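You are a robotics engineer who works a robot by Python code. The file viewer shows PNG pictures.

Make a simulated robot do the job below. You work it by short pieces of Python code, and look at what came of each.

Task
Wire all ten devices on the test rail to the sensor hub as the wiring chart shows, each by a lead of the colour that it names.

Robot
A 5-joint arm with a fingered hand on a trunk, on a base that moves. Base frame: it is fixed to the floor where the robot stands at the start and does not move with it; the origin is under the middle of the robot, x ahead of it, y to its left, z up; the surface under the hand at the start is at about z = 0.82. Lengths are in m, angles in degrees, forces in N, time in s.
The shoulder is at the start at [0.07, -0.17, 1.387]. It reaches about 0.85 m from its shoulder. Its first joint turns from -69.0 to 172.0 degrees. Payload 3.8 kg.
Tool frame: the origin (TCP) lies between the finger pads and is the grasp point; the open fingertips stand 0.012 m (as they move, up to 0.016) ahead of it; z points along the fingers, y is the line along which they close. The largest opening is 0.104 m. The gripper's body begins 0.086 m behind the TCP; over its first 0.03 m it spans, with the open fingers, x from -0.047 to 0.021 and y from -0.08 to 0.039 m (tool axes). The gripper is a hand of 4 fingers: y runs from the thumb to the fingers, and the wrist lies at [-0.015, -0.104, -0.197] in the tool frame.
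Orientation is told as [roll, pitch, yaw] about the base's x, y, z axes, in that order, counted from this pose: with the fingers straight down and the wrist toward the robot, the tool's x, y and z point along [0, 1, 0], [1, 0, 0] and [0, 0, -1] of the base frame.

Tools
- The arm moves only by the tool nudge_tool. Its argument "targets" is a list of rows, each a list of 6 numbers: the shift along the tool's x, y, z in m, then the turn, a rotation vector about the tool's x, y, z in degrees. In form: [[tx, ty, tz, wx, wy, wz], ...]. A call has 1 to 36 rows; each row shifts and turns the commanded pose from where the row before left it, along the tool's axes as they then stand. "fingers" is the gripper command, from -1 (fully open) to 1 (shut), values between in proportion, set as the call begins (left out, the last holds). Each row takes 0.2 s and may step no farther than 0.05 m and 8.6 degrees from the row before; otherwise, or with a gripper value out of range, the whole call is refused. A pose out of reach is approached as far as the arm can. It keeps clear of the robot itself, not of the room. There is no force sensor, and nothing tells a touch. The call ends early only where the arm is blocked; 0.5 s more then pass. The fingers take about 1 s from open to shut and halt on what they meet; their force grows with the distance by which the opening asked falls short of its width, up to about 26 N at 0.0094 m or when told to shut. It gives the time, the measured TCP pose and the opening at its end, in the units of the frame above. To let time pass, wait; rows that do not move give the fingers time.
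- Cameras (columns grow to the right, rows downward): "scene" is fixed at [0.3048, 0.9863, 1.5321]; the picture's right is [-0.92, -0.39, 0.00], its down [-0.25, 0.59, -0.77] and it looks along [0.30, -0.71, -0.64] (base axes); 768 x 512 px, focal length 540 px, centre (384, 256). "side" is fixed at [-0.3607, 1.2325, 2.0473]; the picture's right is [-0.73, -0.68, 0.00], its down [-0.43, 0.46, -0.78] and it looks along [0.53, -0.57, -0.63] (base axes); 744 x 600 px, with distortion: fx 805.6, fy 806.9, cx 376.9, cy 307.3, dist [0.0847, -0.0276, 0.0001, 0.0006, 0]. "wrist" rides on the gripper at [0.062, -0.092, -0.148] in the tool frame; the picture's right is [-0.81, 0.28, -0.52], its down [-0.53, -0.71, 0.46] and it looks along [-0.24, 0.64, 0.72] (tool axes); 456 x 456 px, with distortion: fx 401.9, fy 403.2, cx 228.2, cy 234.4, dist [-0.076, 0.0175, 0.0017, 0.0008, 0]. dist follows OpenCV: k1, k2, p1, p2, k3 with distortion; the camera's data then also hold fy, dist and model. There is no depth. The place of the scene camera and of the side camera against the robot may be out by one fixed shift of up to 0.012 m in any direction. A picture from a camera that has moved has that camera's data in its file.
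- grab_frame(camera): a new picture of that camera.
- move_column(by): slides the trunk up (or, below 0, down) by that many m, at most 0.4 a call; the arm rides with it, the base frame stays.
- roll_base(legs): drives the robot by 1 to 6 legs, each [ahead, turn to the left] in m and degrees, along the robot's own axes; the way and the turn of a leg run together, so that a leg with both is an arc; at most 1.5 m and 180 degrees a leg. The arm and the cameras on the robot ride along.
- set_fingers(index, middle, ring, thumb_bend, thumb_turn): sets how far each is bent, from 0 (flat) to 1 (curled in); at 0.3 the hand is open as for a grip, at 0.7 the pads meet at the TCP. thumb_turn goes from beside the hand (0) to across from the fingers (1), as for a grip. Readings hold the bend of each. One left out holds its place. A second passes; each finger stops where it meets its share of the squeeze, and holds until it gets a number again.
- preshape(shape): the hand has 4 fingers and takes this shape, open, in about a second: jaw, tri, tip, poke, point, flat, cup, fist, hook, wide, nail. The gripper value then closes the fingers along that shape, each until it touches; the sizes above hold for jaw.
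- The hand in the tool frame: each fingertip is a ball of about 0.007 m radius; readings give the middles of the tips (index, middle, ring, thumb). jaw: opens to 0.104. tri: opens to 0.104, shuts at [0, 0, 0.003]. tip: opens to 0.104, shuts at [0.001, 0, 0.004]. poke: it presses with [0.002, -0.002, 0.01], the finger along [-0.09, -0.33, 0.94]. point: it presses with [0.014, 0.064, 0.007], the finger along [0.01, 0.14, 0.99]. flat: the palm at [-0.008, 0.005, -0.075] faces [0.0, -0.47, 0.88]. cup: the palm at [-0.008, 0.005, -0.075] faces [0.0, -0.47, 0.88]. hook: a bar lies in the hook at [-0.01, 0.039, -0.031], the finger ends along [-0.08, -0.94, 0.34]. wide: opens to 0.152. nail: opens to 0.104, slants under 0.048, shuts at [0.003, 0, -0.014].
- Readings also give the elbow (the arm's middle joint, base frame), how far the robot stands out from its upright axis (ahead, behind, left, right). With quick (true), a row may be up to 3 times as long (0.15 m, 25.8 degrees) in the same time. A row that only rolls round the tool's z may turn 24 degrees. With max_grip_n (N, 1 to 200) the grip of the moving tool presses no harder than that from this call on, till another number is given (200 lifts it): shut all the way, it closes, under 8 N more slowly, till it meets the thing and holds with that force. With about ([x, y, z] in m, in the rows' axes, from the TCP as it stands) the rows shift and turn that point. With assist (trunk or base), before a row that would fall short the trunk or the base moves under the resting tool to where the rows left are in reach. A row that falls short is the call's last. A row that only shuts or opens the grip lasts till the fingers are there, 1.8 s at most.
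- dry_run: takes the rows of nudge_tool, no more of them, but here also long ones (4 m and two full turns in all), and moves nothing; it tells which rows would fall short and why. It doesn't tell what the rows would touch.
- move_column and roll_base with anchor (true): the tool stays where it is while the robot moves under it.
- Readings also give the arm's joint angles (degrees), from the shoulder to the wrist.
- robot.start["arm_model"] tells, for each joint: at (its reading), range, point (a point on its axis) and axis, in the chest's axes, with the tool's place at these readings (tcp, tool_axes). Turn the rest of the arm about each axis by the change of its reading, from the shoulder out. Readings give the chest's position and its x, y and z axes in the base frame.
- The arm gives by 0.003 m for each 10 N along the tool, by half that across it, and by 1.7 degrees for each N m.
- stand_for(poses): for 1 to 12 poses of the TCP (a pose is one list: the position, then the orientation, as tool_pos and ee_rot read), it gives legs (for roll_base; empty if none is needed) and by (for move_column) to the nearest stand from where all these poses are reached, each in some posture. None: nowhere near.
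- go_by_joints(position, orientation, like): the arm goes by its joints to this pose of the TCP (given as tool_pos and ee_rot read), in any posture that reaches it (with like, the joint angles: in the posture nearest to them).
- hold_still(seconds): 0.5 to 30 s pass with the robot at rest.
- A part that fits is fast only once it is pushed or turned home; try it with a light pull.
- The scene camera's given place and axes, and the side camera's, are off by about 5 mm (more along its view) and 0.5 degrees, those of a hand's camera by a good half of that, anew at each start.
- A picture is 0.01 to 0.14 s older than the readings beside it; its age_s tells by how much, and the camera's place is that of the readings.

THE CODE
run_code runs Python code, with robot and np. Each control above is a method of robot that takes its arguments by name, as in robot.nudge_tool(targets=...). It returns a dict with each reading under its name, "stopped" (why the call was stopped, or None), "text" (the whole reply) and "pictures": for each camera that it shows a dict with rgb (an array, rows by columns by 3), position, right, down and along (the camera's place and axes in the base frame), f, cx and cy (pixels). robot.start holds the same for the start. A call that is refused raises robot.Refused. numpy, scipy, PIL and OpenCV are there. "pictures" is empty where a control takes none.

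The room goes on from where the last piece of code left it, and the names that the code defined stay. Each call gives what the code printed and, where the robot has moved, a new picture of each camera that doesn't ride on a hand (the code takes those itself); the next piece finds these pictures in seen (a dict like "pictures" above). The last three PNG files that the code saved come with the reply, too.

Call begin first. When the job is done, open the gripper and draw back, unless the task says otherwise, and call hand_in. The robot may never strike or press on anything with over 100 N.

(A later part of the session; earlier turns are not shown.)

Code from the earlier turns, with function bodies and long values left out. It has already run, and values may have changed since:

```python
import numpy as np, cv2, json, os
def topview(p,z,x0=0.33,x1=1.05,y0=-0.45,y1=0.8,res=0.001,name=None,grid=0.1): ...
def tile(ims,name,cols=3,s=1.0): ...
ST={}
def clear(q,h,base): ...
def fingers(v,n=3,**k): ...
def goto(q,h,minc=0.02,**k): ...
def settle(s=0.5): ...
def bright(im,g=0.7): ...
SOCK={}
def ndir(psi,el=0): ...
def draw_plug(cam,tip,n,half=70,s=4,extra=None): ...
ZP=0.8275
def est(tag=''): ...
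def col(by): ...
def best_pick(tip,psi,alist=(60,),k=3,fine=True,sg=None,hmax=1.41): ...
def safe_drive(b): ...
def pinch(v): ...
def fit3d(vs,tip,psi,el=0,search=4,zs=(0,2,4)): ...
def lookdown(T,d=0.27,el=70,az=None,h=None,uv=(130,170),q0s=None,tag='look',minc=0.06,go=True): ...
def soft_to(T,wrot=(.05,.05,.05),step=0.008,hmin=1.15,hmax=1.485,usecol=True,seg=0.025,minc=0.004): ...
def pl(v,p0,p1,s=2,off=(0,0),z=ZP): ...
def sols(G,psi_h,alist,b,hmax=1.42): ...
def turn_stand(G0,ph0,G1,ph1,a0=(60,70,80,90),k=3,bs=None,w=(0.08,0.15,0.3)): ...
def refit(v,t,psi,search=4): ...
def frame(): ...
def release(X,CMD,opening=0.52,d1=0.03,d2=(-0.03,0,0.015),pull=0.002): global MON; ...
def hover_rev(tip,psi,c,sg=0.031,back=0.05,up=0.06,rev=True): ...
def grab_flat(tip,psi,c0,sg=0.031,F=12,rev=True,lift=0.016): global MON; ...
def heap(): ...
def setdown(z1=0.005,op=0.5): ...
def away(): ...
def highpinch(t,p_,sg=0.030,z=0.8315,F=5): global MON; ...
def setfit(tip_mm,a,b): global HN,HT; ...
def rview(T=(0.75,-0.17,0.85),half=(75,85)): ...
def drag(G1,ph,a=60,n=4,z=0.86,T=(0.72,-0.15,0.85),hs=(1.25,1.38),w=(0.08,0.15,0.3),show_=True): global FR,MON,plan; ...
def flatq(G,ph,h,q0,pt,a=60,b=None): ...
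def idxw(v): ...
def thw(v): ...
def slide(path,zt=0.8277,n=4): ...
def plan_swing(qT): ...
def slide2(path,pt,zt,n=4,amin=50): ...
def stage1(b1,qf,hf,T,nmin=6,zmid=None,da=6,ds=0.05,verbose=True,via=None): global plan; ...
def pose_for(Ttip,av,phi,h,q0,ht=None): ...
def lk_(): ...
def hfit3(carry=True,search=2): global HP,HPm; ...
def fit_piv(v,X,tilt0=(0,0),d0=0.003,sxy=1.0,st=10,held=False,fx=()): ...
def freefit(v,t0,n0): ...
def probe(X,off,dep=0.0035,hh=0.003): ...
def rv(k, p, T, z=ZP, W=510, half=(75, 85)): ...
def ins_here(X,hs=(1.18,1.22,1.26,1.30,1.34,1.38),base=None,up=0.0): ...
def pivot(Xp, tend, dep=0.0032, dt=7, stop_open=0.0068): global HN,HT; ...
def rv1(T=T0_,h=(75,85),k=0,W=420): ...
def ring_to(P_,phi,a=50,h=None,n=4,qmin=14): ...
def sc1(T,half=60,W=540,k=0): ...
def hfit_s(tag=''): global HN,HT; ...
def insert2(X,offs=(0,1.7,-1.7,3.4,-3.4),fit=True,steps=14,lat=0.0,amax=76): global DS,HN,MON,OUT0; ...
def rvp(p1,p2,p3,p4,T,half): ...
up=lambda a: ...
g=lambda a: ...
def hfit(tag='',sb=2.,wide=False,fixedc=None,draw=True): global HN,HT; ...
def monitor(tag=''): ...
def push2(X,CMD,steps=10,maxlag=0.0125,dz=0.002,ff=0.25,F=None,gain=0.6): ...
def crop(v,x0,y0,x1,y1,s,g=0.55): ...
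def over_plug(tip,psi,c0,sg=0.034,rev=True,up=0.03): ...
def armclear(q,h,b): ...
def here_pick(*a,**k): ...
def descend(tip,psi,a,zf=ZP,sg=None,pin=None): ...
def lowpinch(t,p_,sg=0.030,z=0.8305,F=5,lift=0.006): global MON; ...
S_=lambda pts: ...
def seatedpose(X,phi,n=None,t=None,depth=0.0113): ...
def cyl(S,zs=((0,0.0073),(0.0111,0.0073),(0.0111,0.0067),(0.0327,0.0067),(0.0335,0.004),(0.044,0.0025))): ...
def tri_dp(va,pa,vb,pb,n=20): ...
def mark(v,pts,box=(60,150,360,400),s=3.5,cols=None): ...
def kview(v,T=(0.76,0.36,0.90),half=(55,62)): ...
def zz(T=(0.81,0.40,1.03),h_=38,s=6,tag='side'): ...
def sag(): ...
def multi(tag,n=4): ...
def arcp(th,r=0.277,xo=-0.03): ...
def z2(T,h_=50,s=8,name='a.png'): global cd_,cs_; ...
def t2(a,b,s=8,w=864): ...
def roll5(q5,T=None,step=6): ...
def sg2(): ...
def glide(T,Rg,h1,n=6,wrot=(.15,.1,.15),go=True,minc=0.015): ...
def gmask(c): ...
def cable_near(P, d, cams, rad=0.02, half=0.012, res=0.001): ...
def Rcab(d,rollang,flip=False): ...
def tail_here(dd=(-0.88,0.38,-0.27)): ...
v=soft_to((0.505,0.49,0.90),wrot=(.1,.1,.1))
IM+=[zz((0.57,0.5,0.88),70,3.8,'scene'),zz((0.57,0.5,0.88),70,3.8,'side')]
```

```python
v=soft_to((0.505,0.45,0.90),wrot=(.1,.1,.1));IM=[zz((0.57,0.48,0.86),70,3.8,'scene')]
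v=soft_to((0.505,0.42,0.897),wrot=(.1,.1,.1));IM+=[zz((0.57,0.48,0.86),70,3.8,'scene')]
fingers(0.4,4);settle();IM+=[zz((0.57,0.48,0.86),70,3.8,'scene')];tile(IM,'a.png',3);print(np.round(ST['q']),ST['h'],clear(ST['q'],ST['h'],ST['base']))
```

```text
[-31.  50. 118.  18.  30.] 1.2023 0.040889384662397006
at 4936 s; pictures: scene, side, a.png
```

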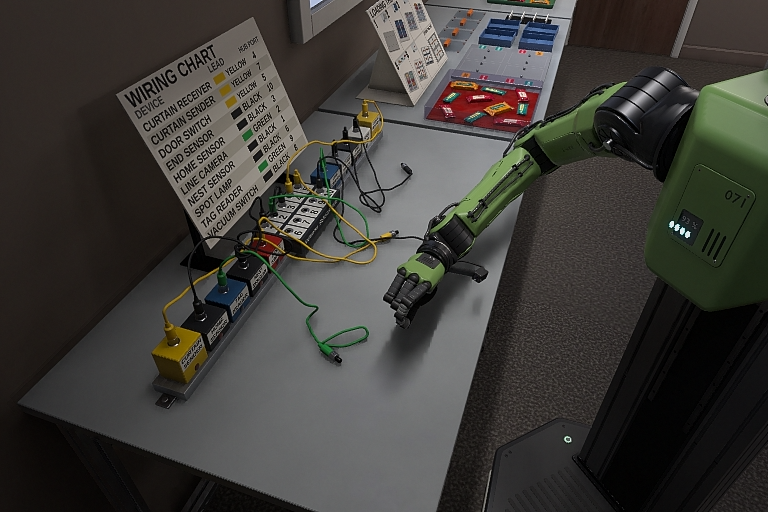

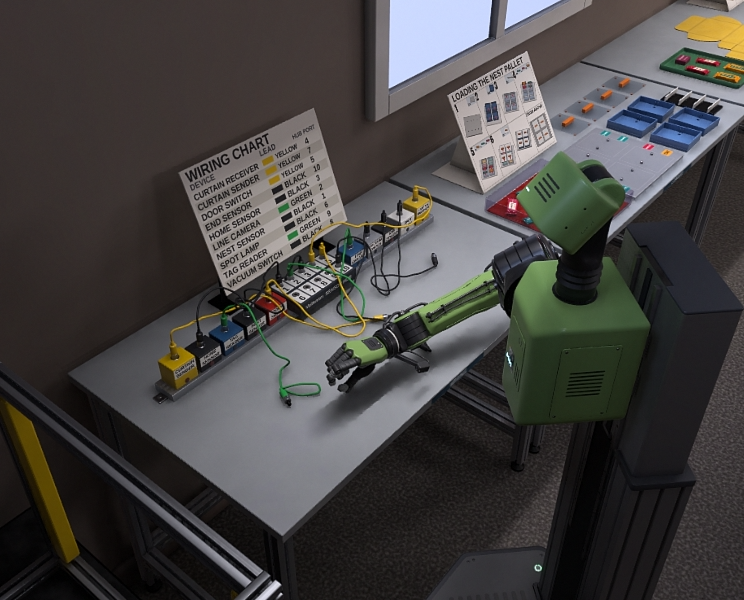

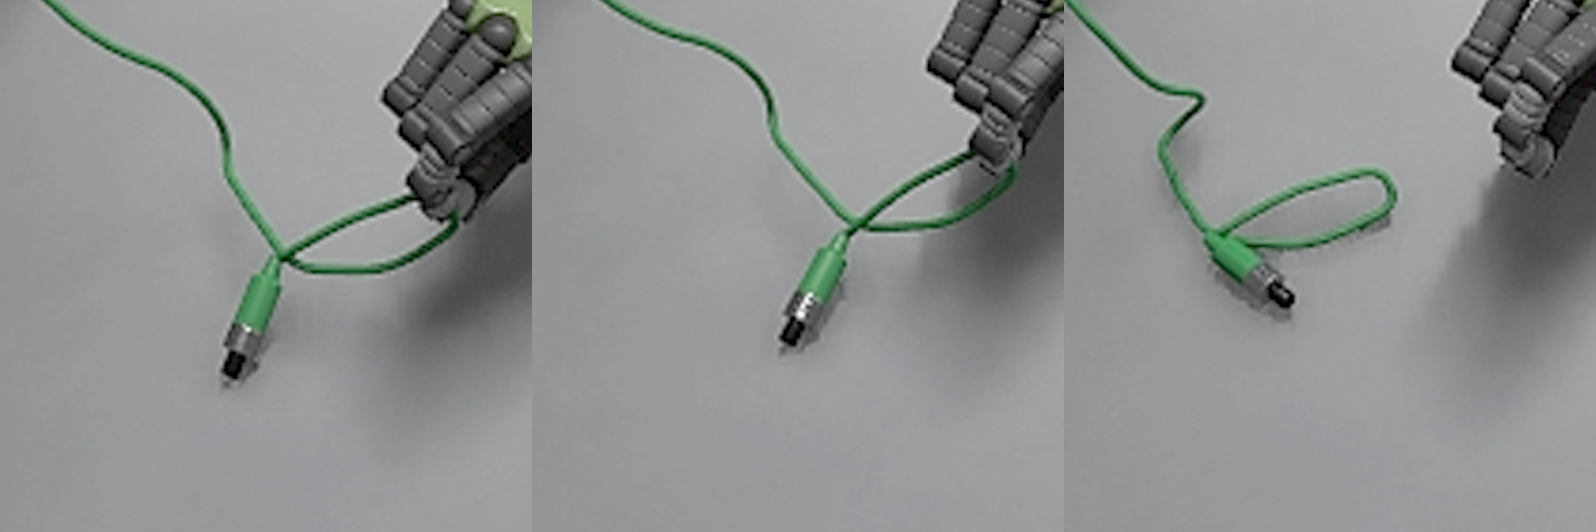

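```python
col(0.15);ims=[];va=lookdown((0.60,0.47,0.83),0.24,75,uv=(140,190));tile([crop(va,0,40,330,370,2.7,0.6)],'a.png',1)
tile([topview(dict(va,rgb=bright(va['rgb'],0.7)),ZP,0.50,0.72,0.36,0.58,0.00025)],'b.png',1)
```

```text
look cost 0.38 [ 13.  13.  81. -93.  37.] 1.44
at 4947 s; pictures: scene, side, a.png, b.png
```

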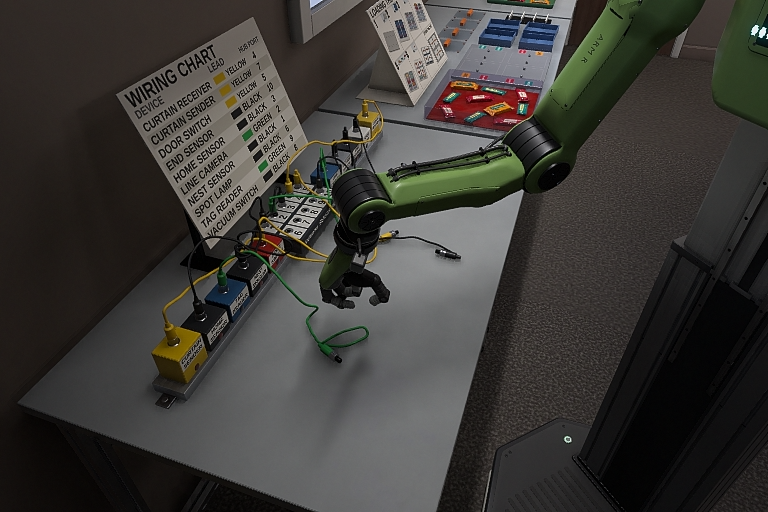

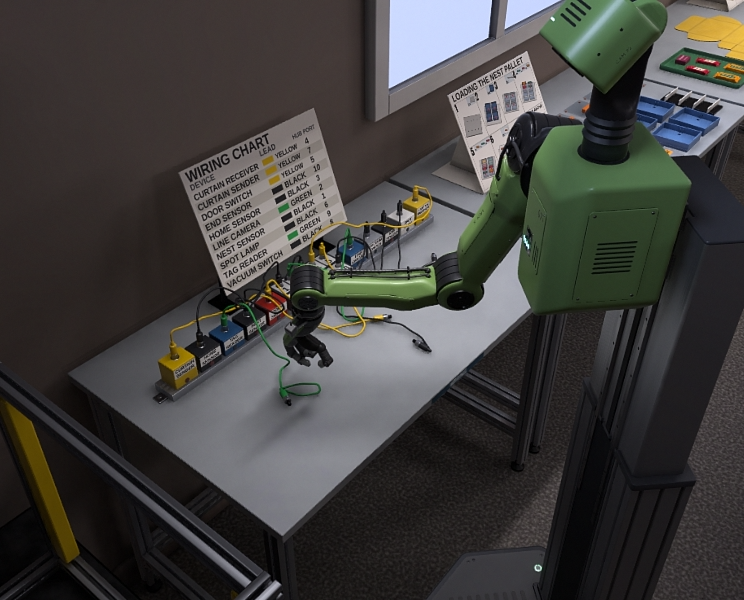

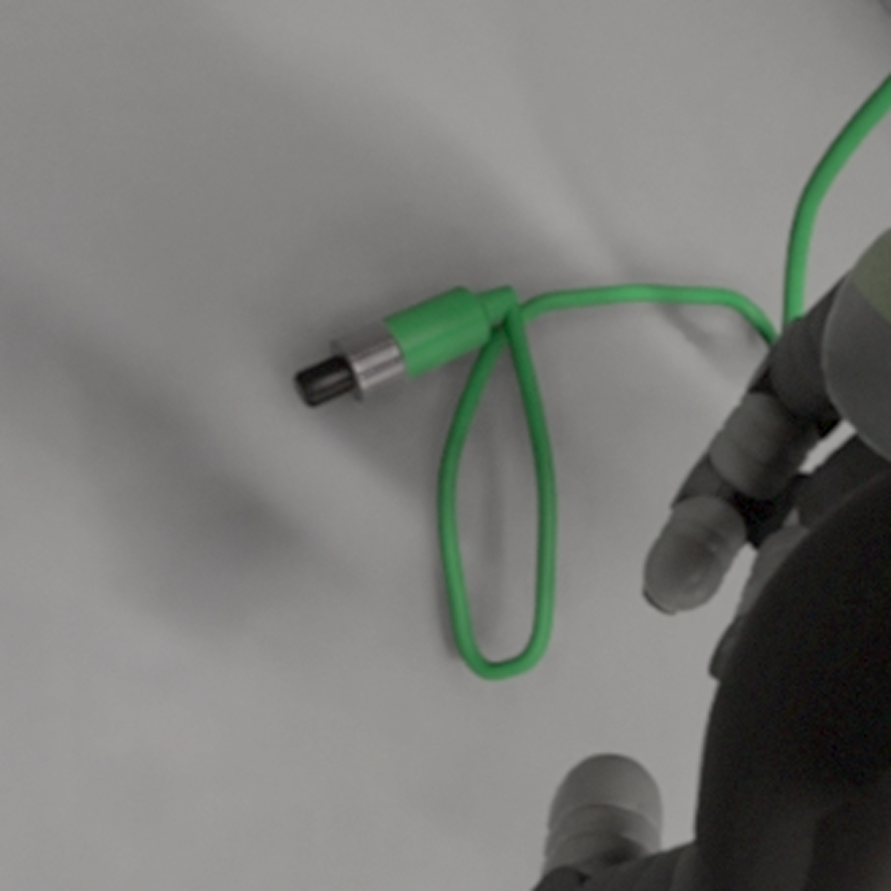

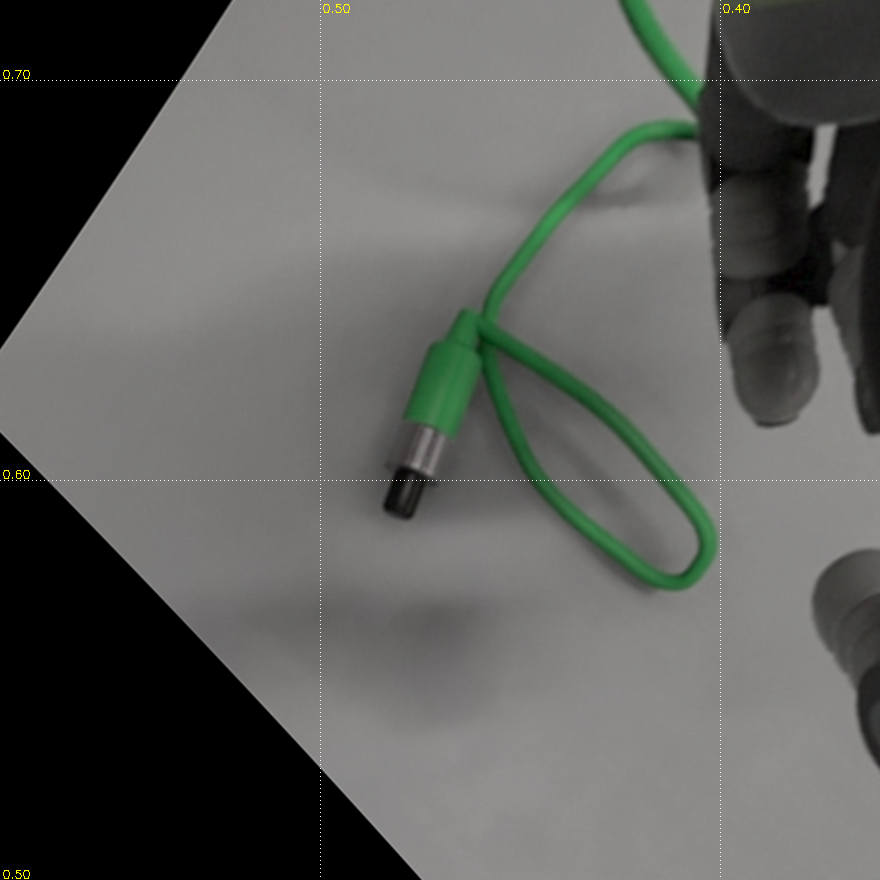

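```python
t,ps=pl(va,(303,390+108),(508,297+108),2.7);print(t,ps)
ts=turn_stand(t-0.028*ndir(ps),ps,np.array([0.40,0.56,0.8285]),165,a0=(60,70,80,90),k=5)
```

```text
[0.5919 0.4807 0.8275] 159.77729053294624
0.63 [ 0.0056  0.1728 89.9692] 60 1.23 [-47.  78.  57.  43. 112.] -> 1.23 [-47.  83. 103.   1. 114.] er [-0. -0.  0.] 0.0000
0.59 [ 0.0699  0.2494 89.9692] 90 1.38 [-48.  59.  80.  -4.  75.] -> 1.43 [-29.  26.  96. -30.  35.] er [-3.  0. -0.] 0.0000
0.55 [ 0.0699  0.2494 89.9692] 60 1.32 [-49.  65.  64.  37.  99.] -> 1.28 [-51.  66. 112.  -7.  96.] er [-1. -0.  0.] 0.0000
0.54 [ 0.0699  0.2494 79.9692] 60 1.27 [-50.  78.  78.  29. 104.] -> 1.19 [-48.  87. 125. -15. 111.] er [-0. -0.  0.] 0.0000
0.51 [ 0.0699  0.2494 89.9692] 80 1.36 [-50.  63.  76.   9.  84.] -> 1.26 [-50.  68. 126. -37.  86.] er [-2. -1.  0.] 0.0000
at 4947 s; pictures: none, as the robot has not moved
```

```python
_,c0,c1=ts[2];safe_drive(c0['base']);c0=sorted(sols(t-0.028*ndir(ps),ps,(60,),ST['base']),key=lambda c:-c['score'])[0];print(c0)
v,t1,p1=hover_rev(t,ps,c0,sg=0.028,rev=False);t1,p1,el=fit3d([va,v],t1,p1,0);print(t1,p1,el);tile([draw_plug(x,t1,ndir(p1,el),80,3.5) for x in (va,v)],'a.png',2)
```

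```text
{'score': 0.8418876088556104, 'base': array([ 0.0712,  0.2496, 90.1375]), 'h': np.float64(1.3217377210940922), 'q': array([-49.1622,  64.2012,  63.7523,  36.8056,  98.4233]), 'a': 60}
plug [0.5948 0.4794 0.8275] 153.8091193332204 0.23516014944039168
plug3d [0.5948 0.4802 0.8258] psi 152.9 el -2.8 s 0.177
[0.5948 0.4802 0.8258] 152.8558269635758 -2.7735830722174373
at 4960 s; pictures: scene, side, a.png
```

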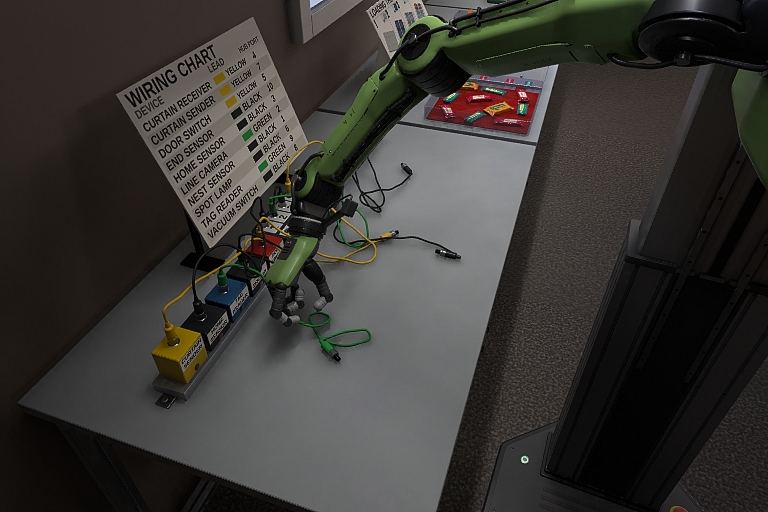

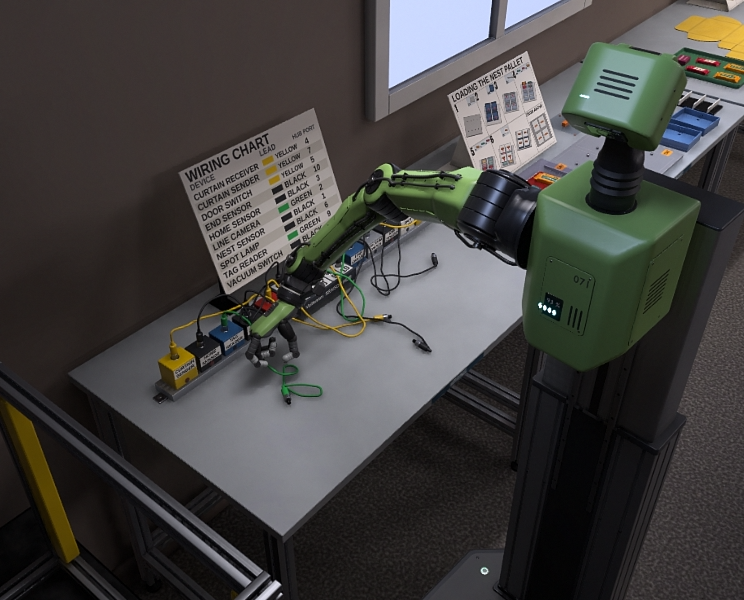

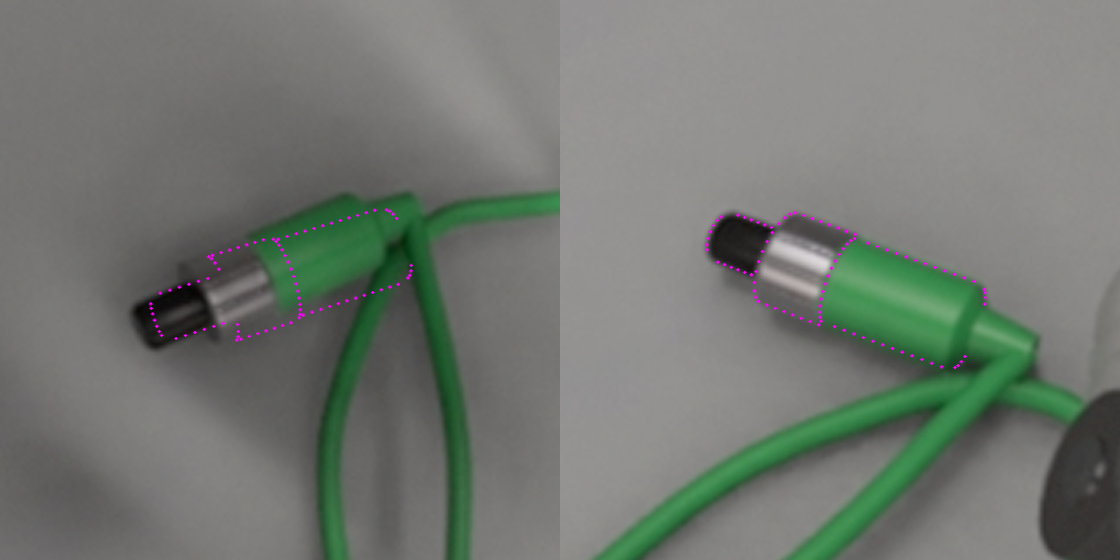

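```python
t1=np.array([0.5948,0.4794,ZP]);p1=153.8;fingers(0.55,3);over_plug(t1,p1,c0,0.026,rev=False,up=0.025);v=est();t1,p1,s_=refit(v,t1,p1,5);print(t1,p1,s_);tile([draw_plug(v,t1,ndir(p1),80,3.5)],'a.png',1)
```

```text
start [-47.  60.  63.  33.  99.] 1.34 [ 0.  -0.4  0. ]
[0.6003 0.4802 0.8275] 147.4993046691328 0.17711334139035093
at 4965 s; pictures: scene, side, a.png
```

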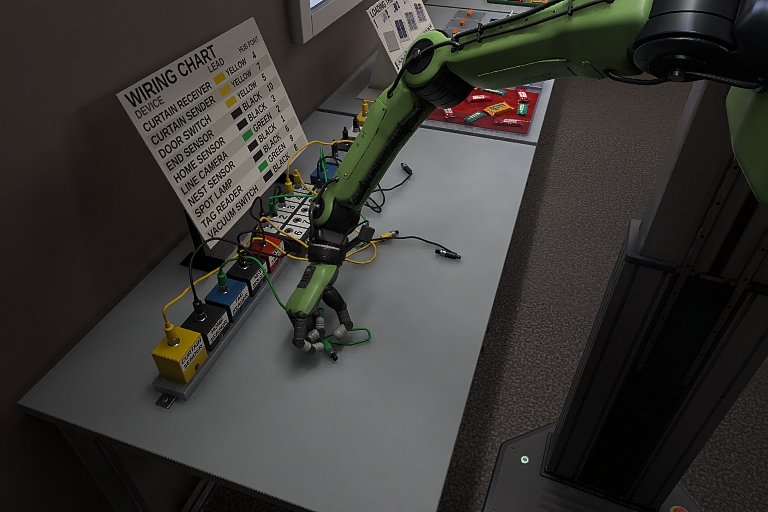

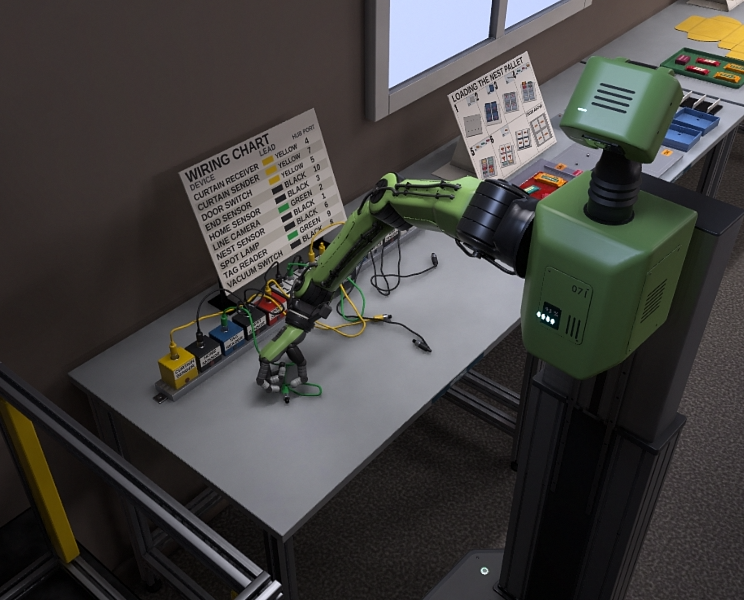

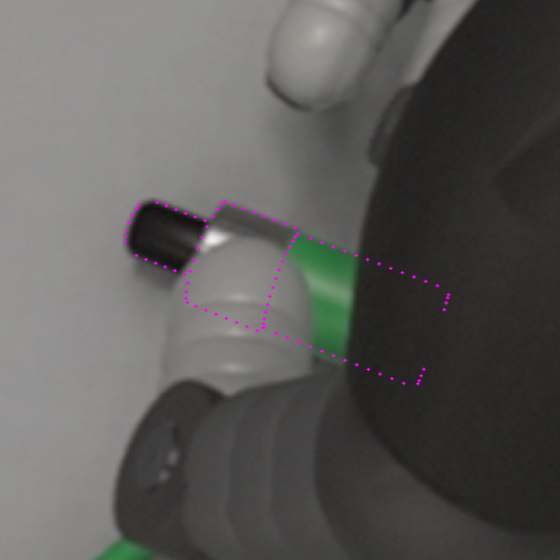

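```python
v=highpinch(t1,p1,sg=0.028,z=0.8305)
```

```text
tips z [np.float64(0.8308), np.float64(0.8328)] err [ 0.7  0.1 -4.3]
open 0.0079
open 0.007
at 4974 s; pictures: scene, side, b.png
```

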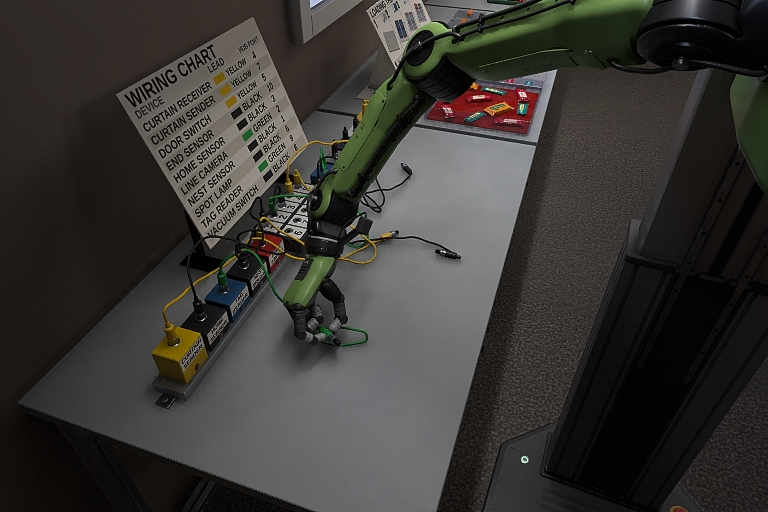

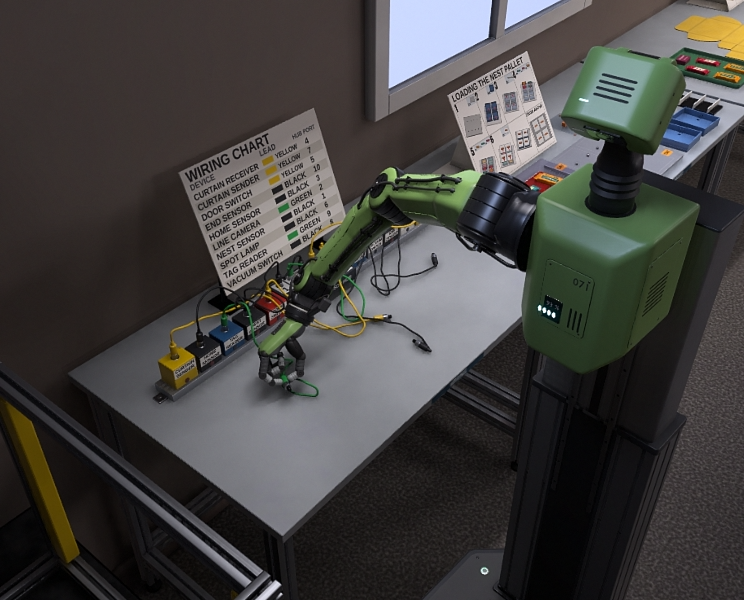

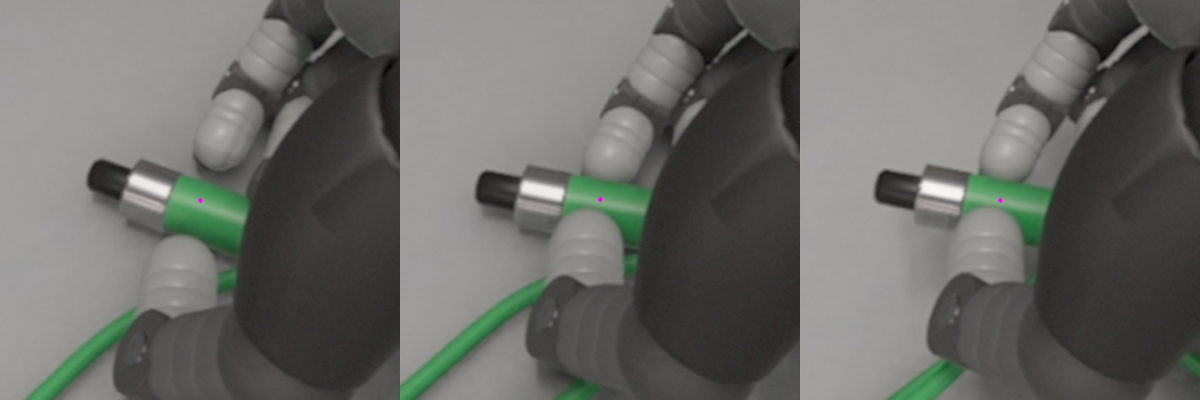

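```python
fingers(1.0,2,max_grip_n=10);v=drag([0.43,0.55],160,a=60,n=5,z=0.865,T=(0.58,0.5,0.86),hs=(1.25,1.33))
```

```text
[-49.  60. 105.  -4.  94.] 1.307 [-1. -0.  0.] 0.0
open 0.0069 [0.43  0.548 0.862]
at 4984 s; pictures: scene, side, b.png
```

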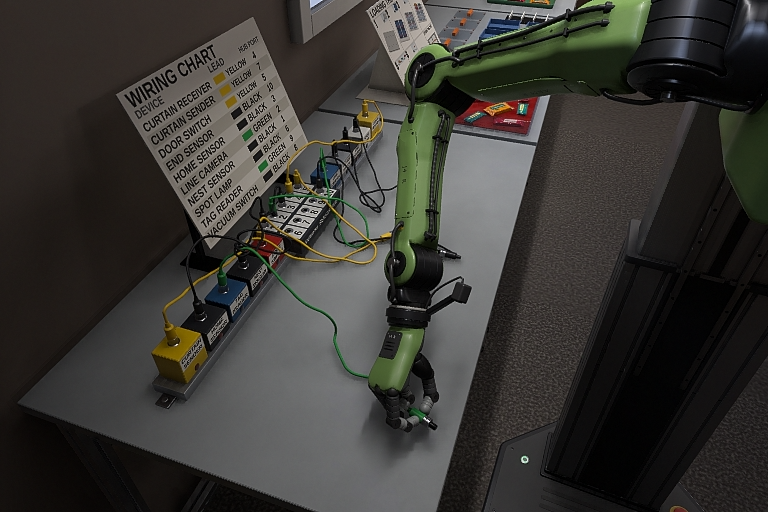

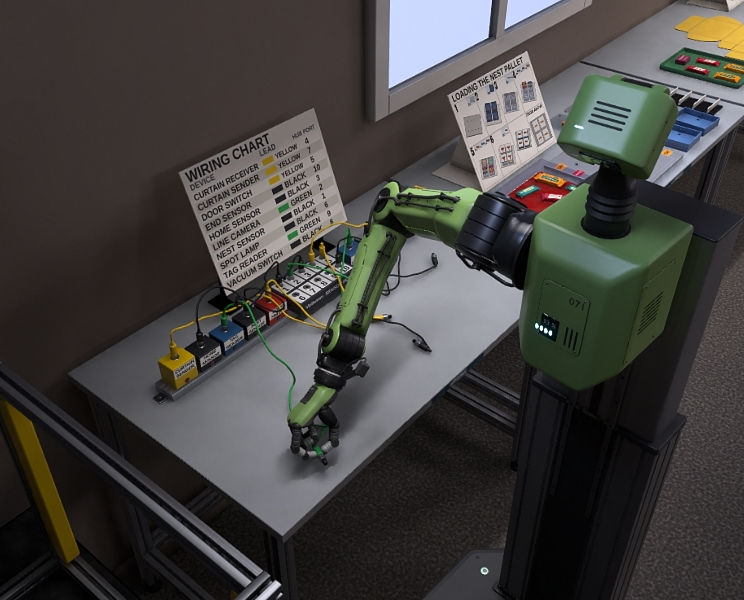

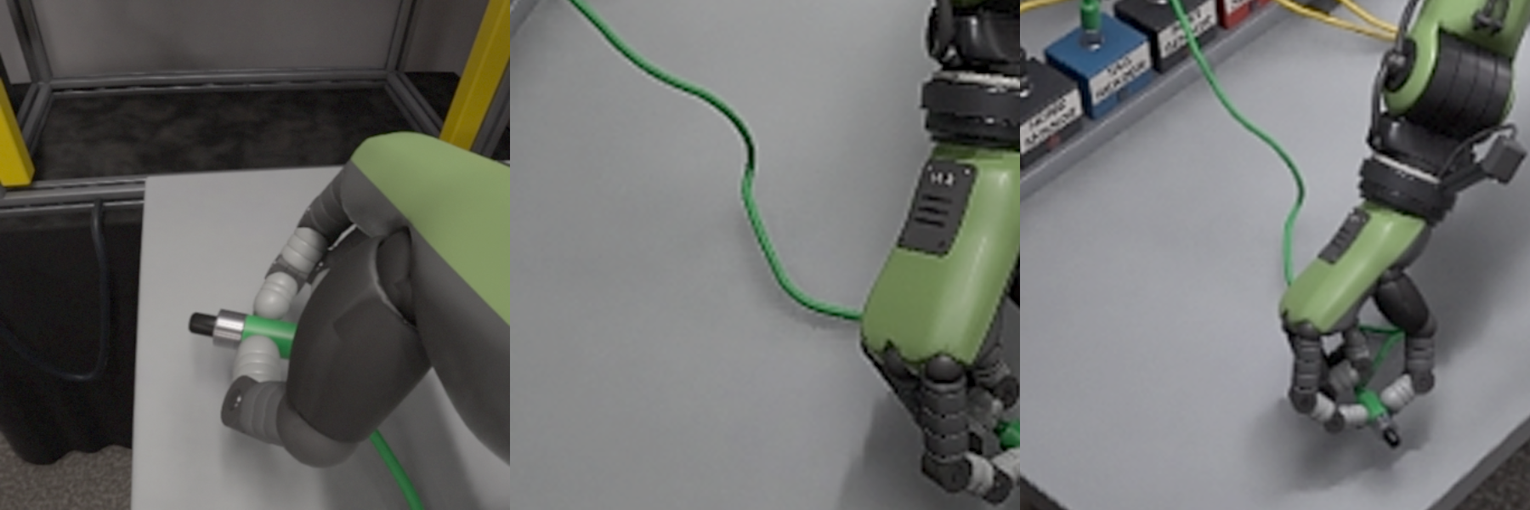

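```python
v=drag([0.345,0.585],160,a=60,n=3,z=0.865,T=(0.55,0.5,0.86),hs=(1.25,1.33),show_=False);i0=rview((0.55,0.5,0.86),(110,110))[0];robot.hold_still(seconds=2)
v=drag([0.46,0.56],150,a=60,n=3,z=0.85,T=(0.55,0.5,0.86),hs=(1.25,1.33),show_=False);setdown();v=est();tile([i0,cv2.resize(bright(v['rgb'],0.6),(600,600))]+rview((0.55,0.5,0.86),(110,110))[:1],'b.png',3,0.85)
```

```text
[-48.  67. 129. -28. 101.] 1.224 [-1. -0.  0.] 0.0
open 0.0069 [0.345 0.583 0.864]
[-46.  58. 102.  -9. 100.] 1.318 [ 1.  0. -0.] 0.0
open 0.0069 [0.458 0.559 0.848]
at 5008 s; pictures: scene, side, b.png
```

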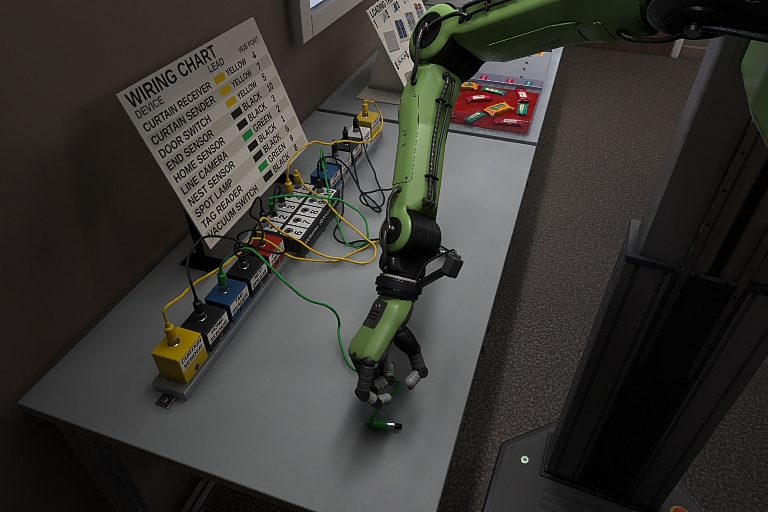

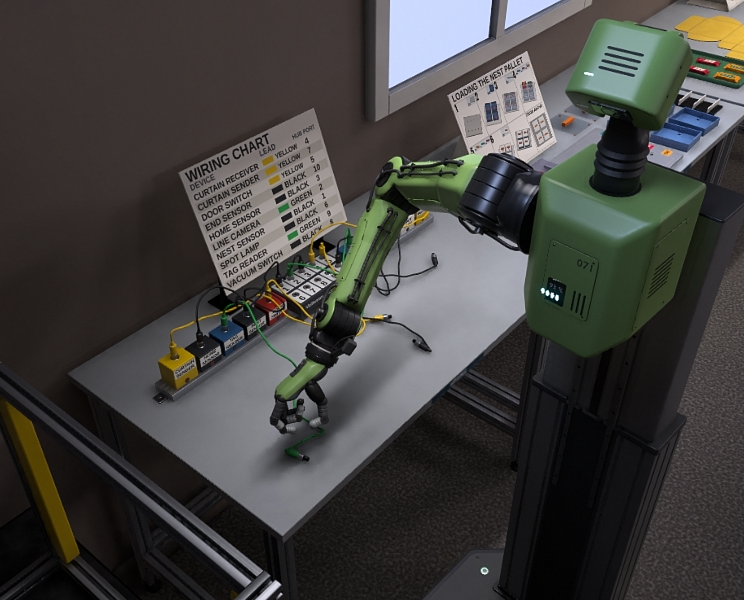

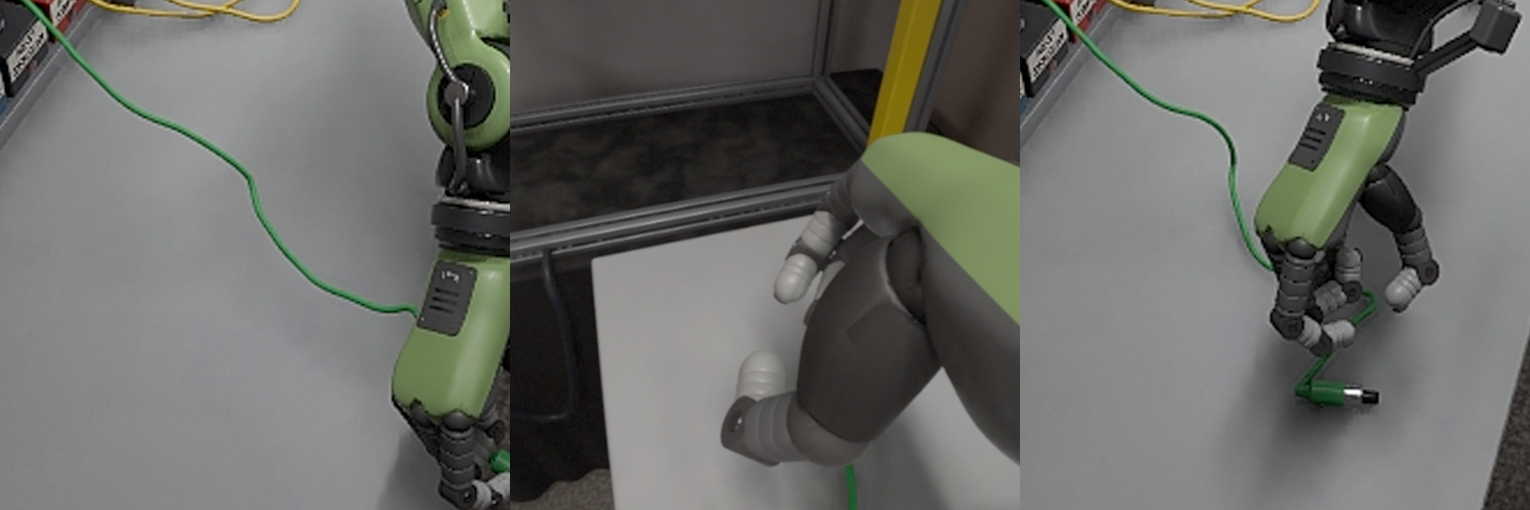

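```python
ims=[];va=lookdown((0.46,0.56,0.83),0.24,75,uv=(140,190));tile([crop(va,0,40,330,370,2.7,0.6)],'a.png',1)
tile([topview(dict(va,rgb=bright(va['rgb'],0.7)),ZP,0.36,0.60,0.42,0.66,0.0003)],'b.png',1)
```

```text
look cost 0.41 [-20.  20. 109. -98. 124.] 1.44
at 5014 s; pictures: scene, side, a.png, b.png
```

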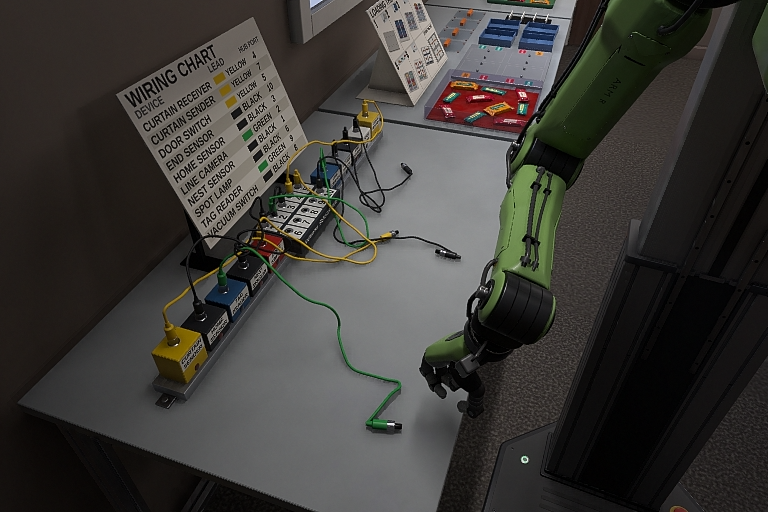

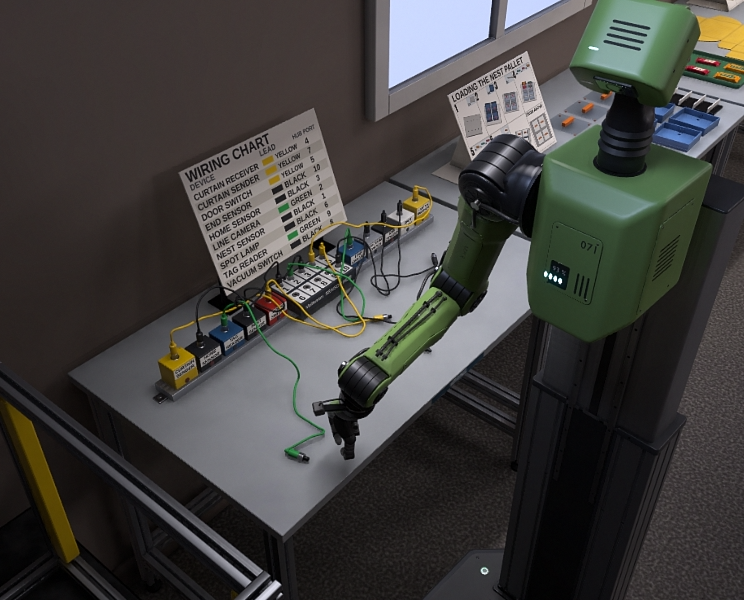

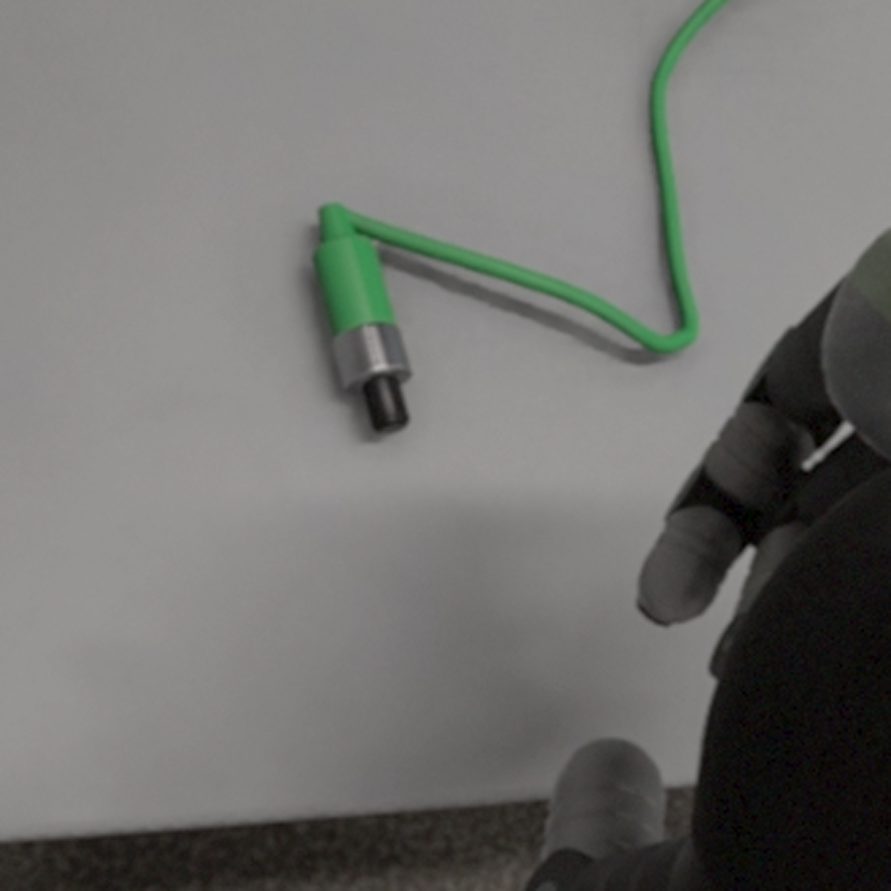

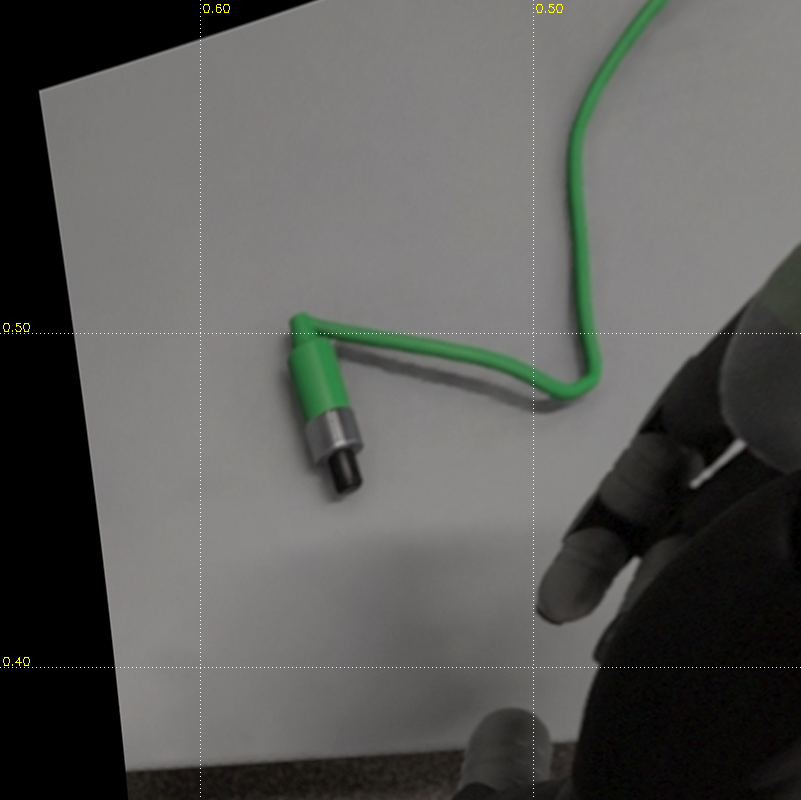

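```python
t,ps=pl(va,(390,425+108),(332,210+108),2.7);t,ps,s_=refit(va,t,ps,5);print(t,ps,s_);cs=best_pick(t,ps,(60,63),k=6)
```

```text
[0.4528 0.5549 0.8275] 196.82956292278527 0.2149860223417643
{'tot': np.float64(0.804), 'score': np.float64(0.854), 'base': array([ 0.069,  0.151, 90.092]), 'h': np.float64(1.146), 'q': array([-47.446, 102.973,  85.819,  38.952, 109.684]), 'sl': np.float64(10.475), 'a': np.int64(60)}
{'tot': np.float64(0.772), 'score': np.float64(0.822), 'base': array([ 0.069,  0.151, 90.092]), 'h': np.float64(1.157), 'q': array([-48.3  , 103.118,  87.37 ,  34.938, 107.54 ]), 'sl': np.float64(11.253), 'a': np.int64(63)}
{'tot': np.float64(0.768), 'score': np.float64(0.908), 'base': array([  0.08,   0.05, 100.  ]), 'h': np.float64(1.128), 'q': array([-45.952, 102.602,  75.177,  41.068, 115.272]), 'sl': np.float64(10.129), 'a': np.int64(63)}
{'tot': np.float64(0.767), 'score': np.float64(0.866), 'base': array([ 0.08,  0.15, 90.  ]), 'h': np.float64(1.146), 'q': array([-47.21 , 103.353,  88.017,  36.869, 110.064]), 'sl': np.float64(10.275), 'a': np.int64(60)}
{'tot': np.float64(0.761), 'score': np.float64(0.901), 'base': array([  0.07 ,   0.051, 100.092]), 'h': np.float64(1.127), 'q': array([-46.118, 102.222,  72.967,  43.18 , 114.925]), 'sl': np.float64(10.163), 'a': np.int64(63)}
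{'tot': np.float64(0.756), 'score': np.float64(0.862), 'base': array([ 0.08,  0.3 , 70.  ]), 'h': np.float64(1.124), 'q': array([-46.833, 113.544, 105.231,  32.687, 104.093]), 'sl': np.float64(5.913), 'a': np.int64(60)}
at 5014 s; pictures: none, as the robot has not moved
```

```python
cP=cs[0];tG,pG=t.copy(),ps;safe_drive(cP['base']);ims=[];vh=lookdown(SOCK[8]+[0,0,0.02],0.26,72,uv=(140,190),q0s=[[-45,90,60,-30,-60],[-45,90,60,-30,60],[-30,90,60,-50,120],[-50,100,60,-30,160],[-10,70,60,-50,0]]);tile([mark(vh,[SOCK[k] for k in (6,7,8,9)],(0,0,360,400),2.5)],'a.png',1)
```

```text
look cost 1.04 [-58.  60.  88. -49. -91.] 1.44
at 5033 s; pictures: scene, side, a.png
```

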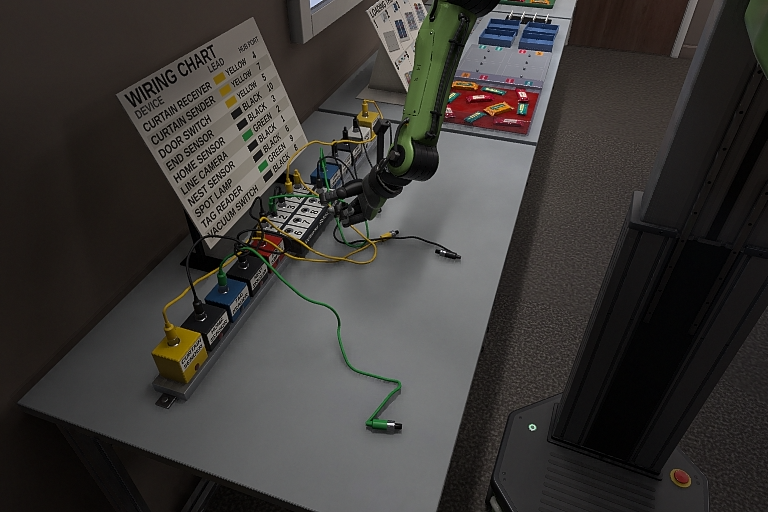

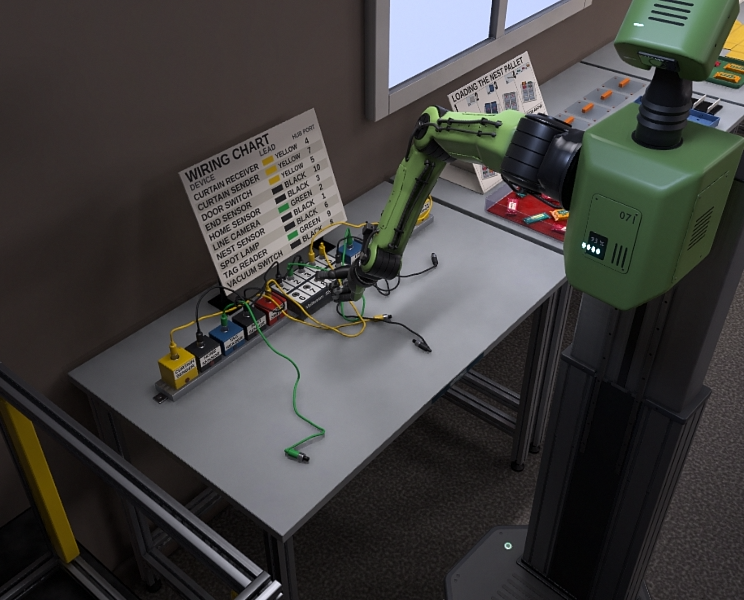

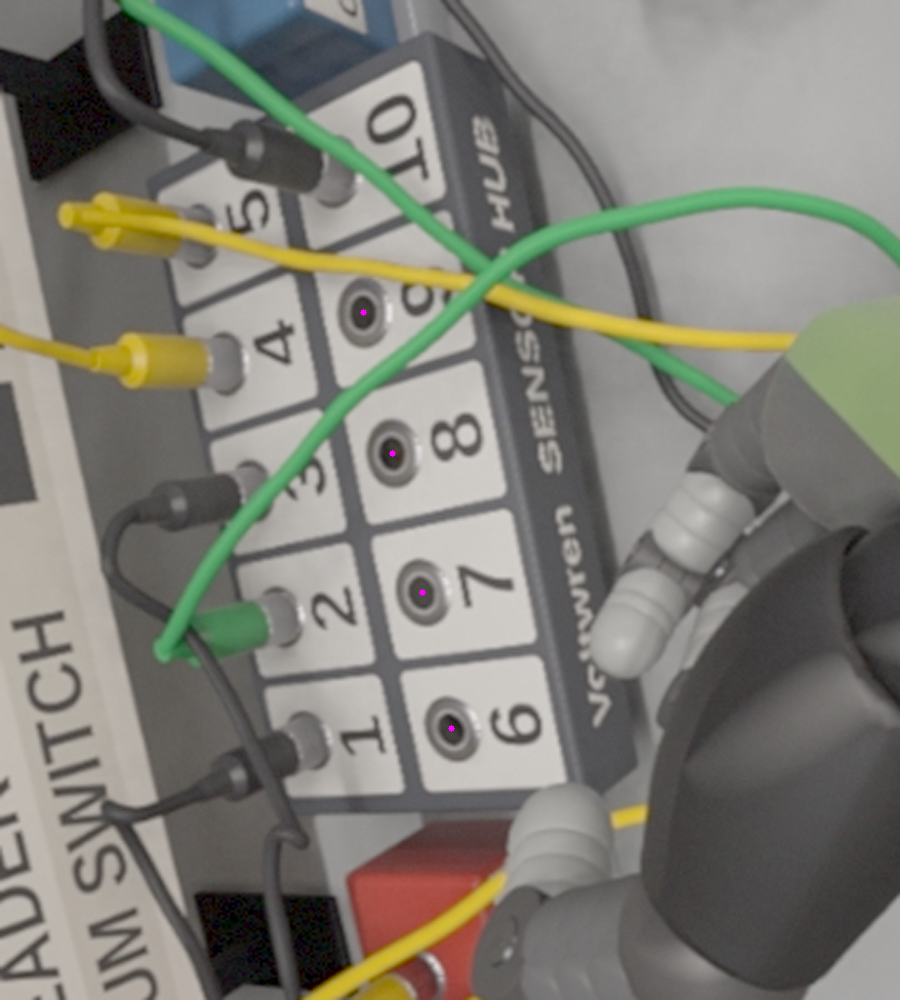

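```python
goto([-50,90,110,-30,30],1.46,0.03);O=z2((0.78,0.15,0.89),54,8)
```

```text
org [274.4929 145.9558] [284.3382 221.4631]
at 5039 s; pictures: scene, side, a.png
```

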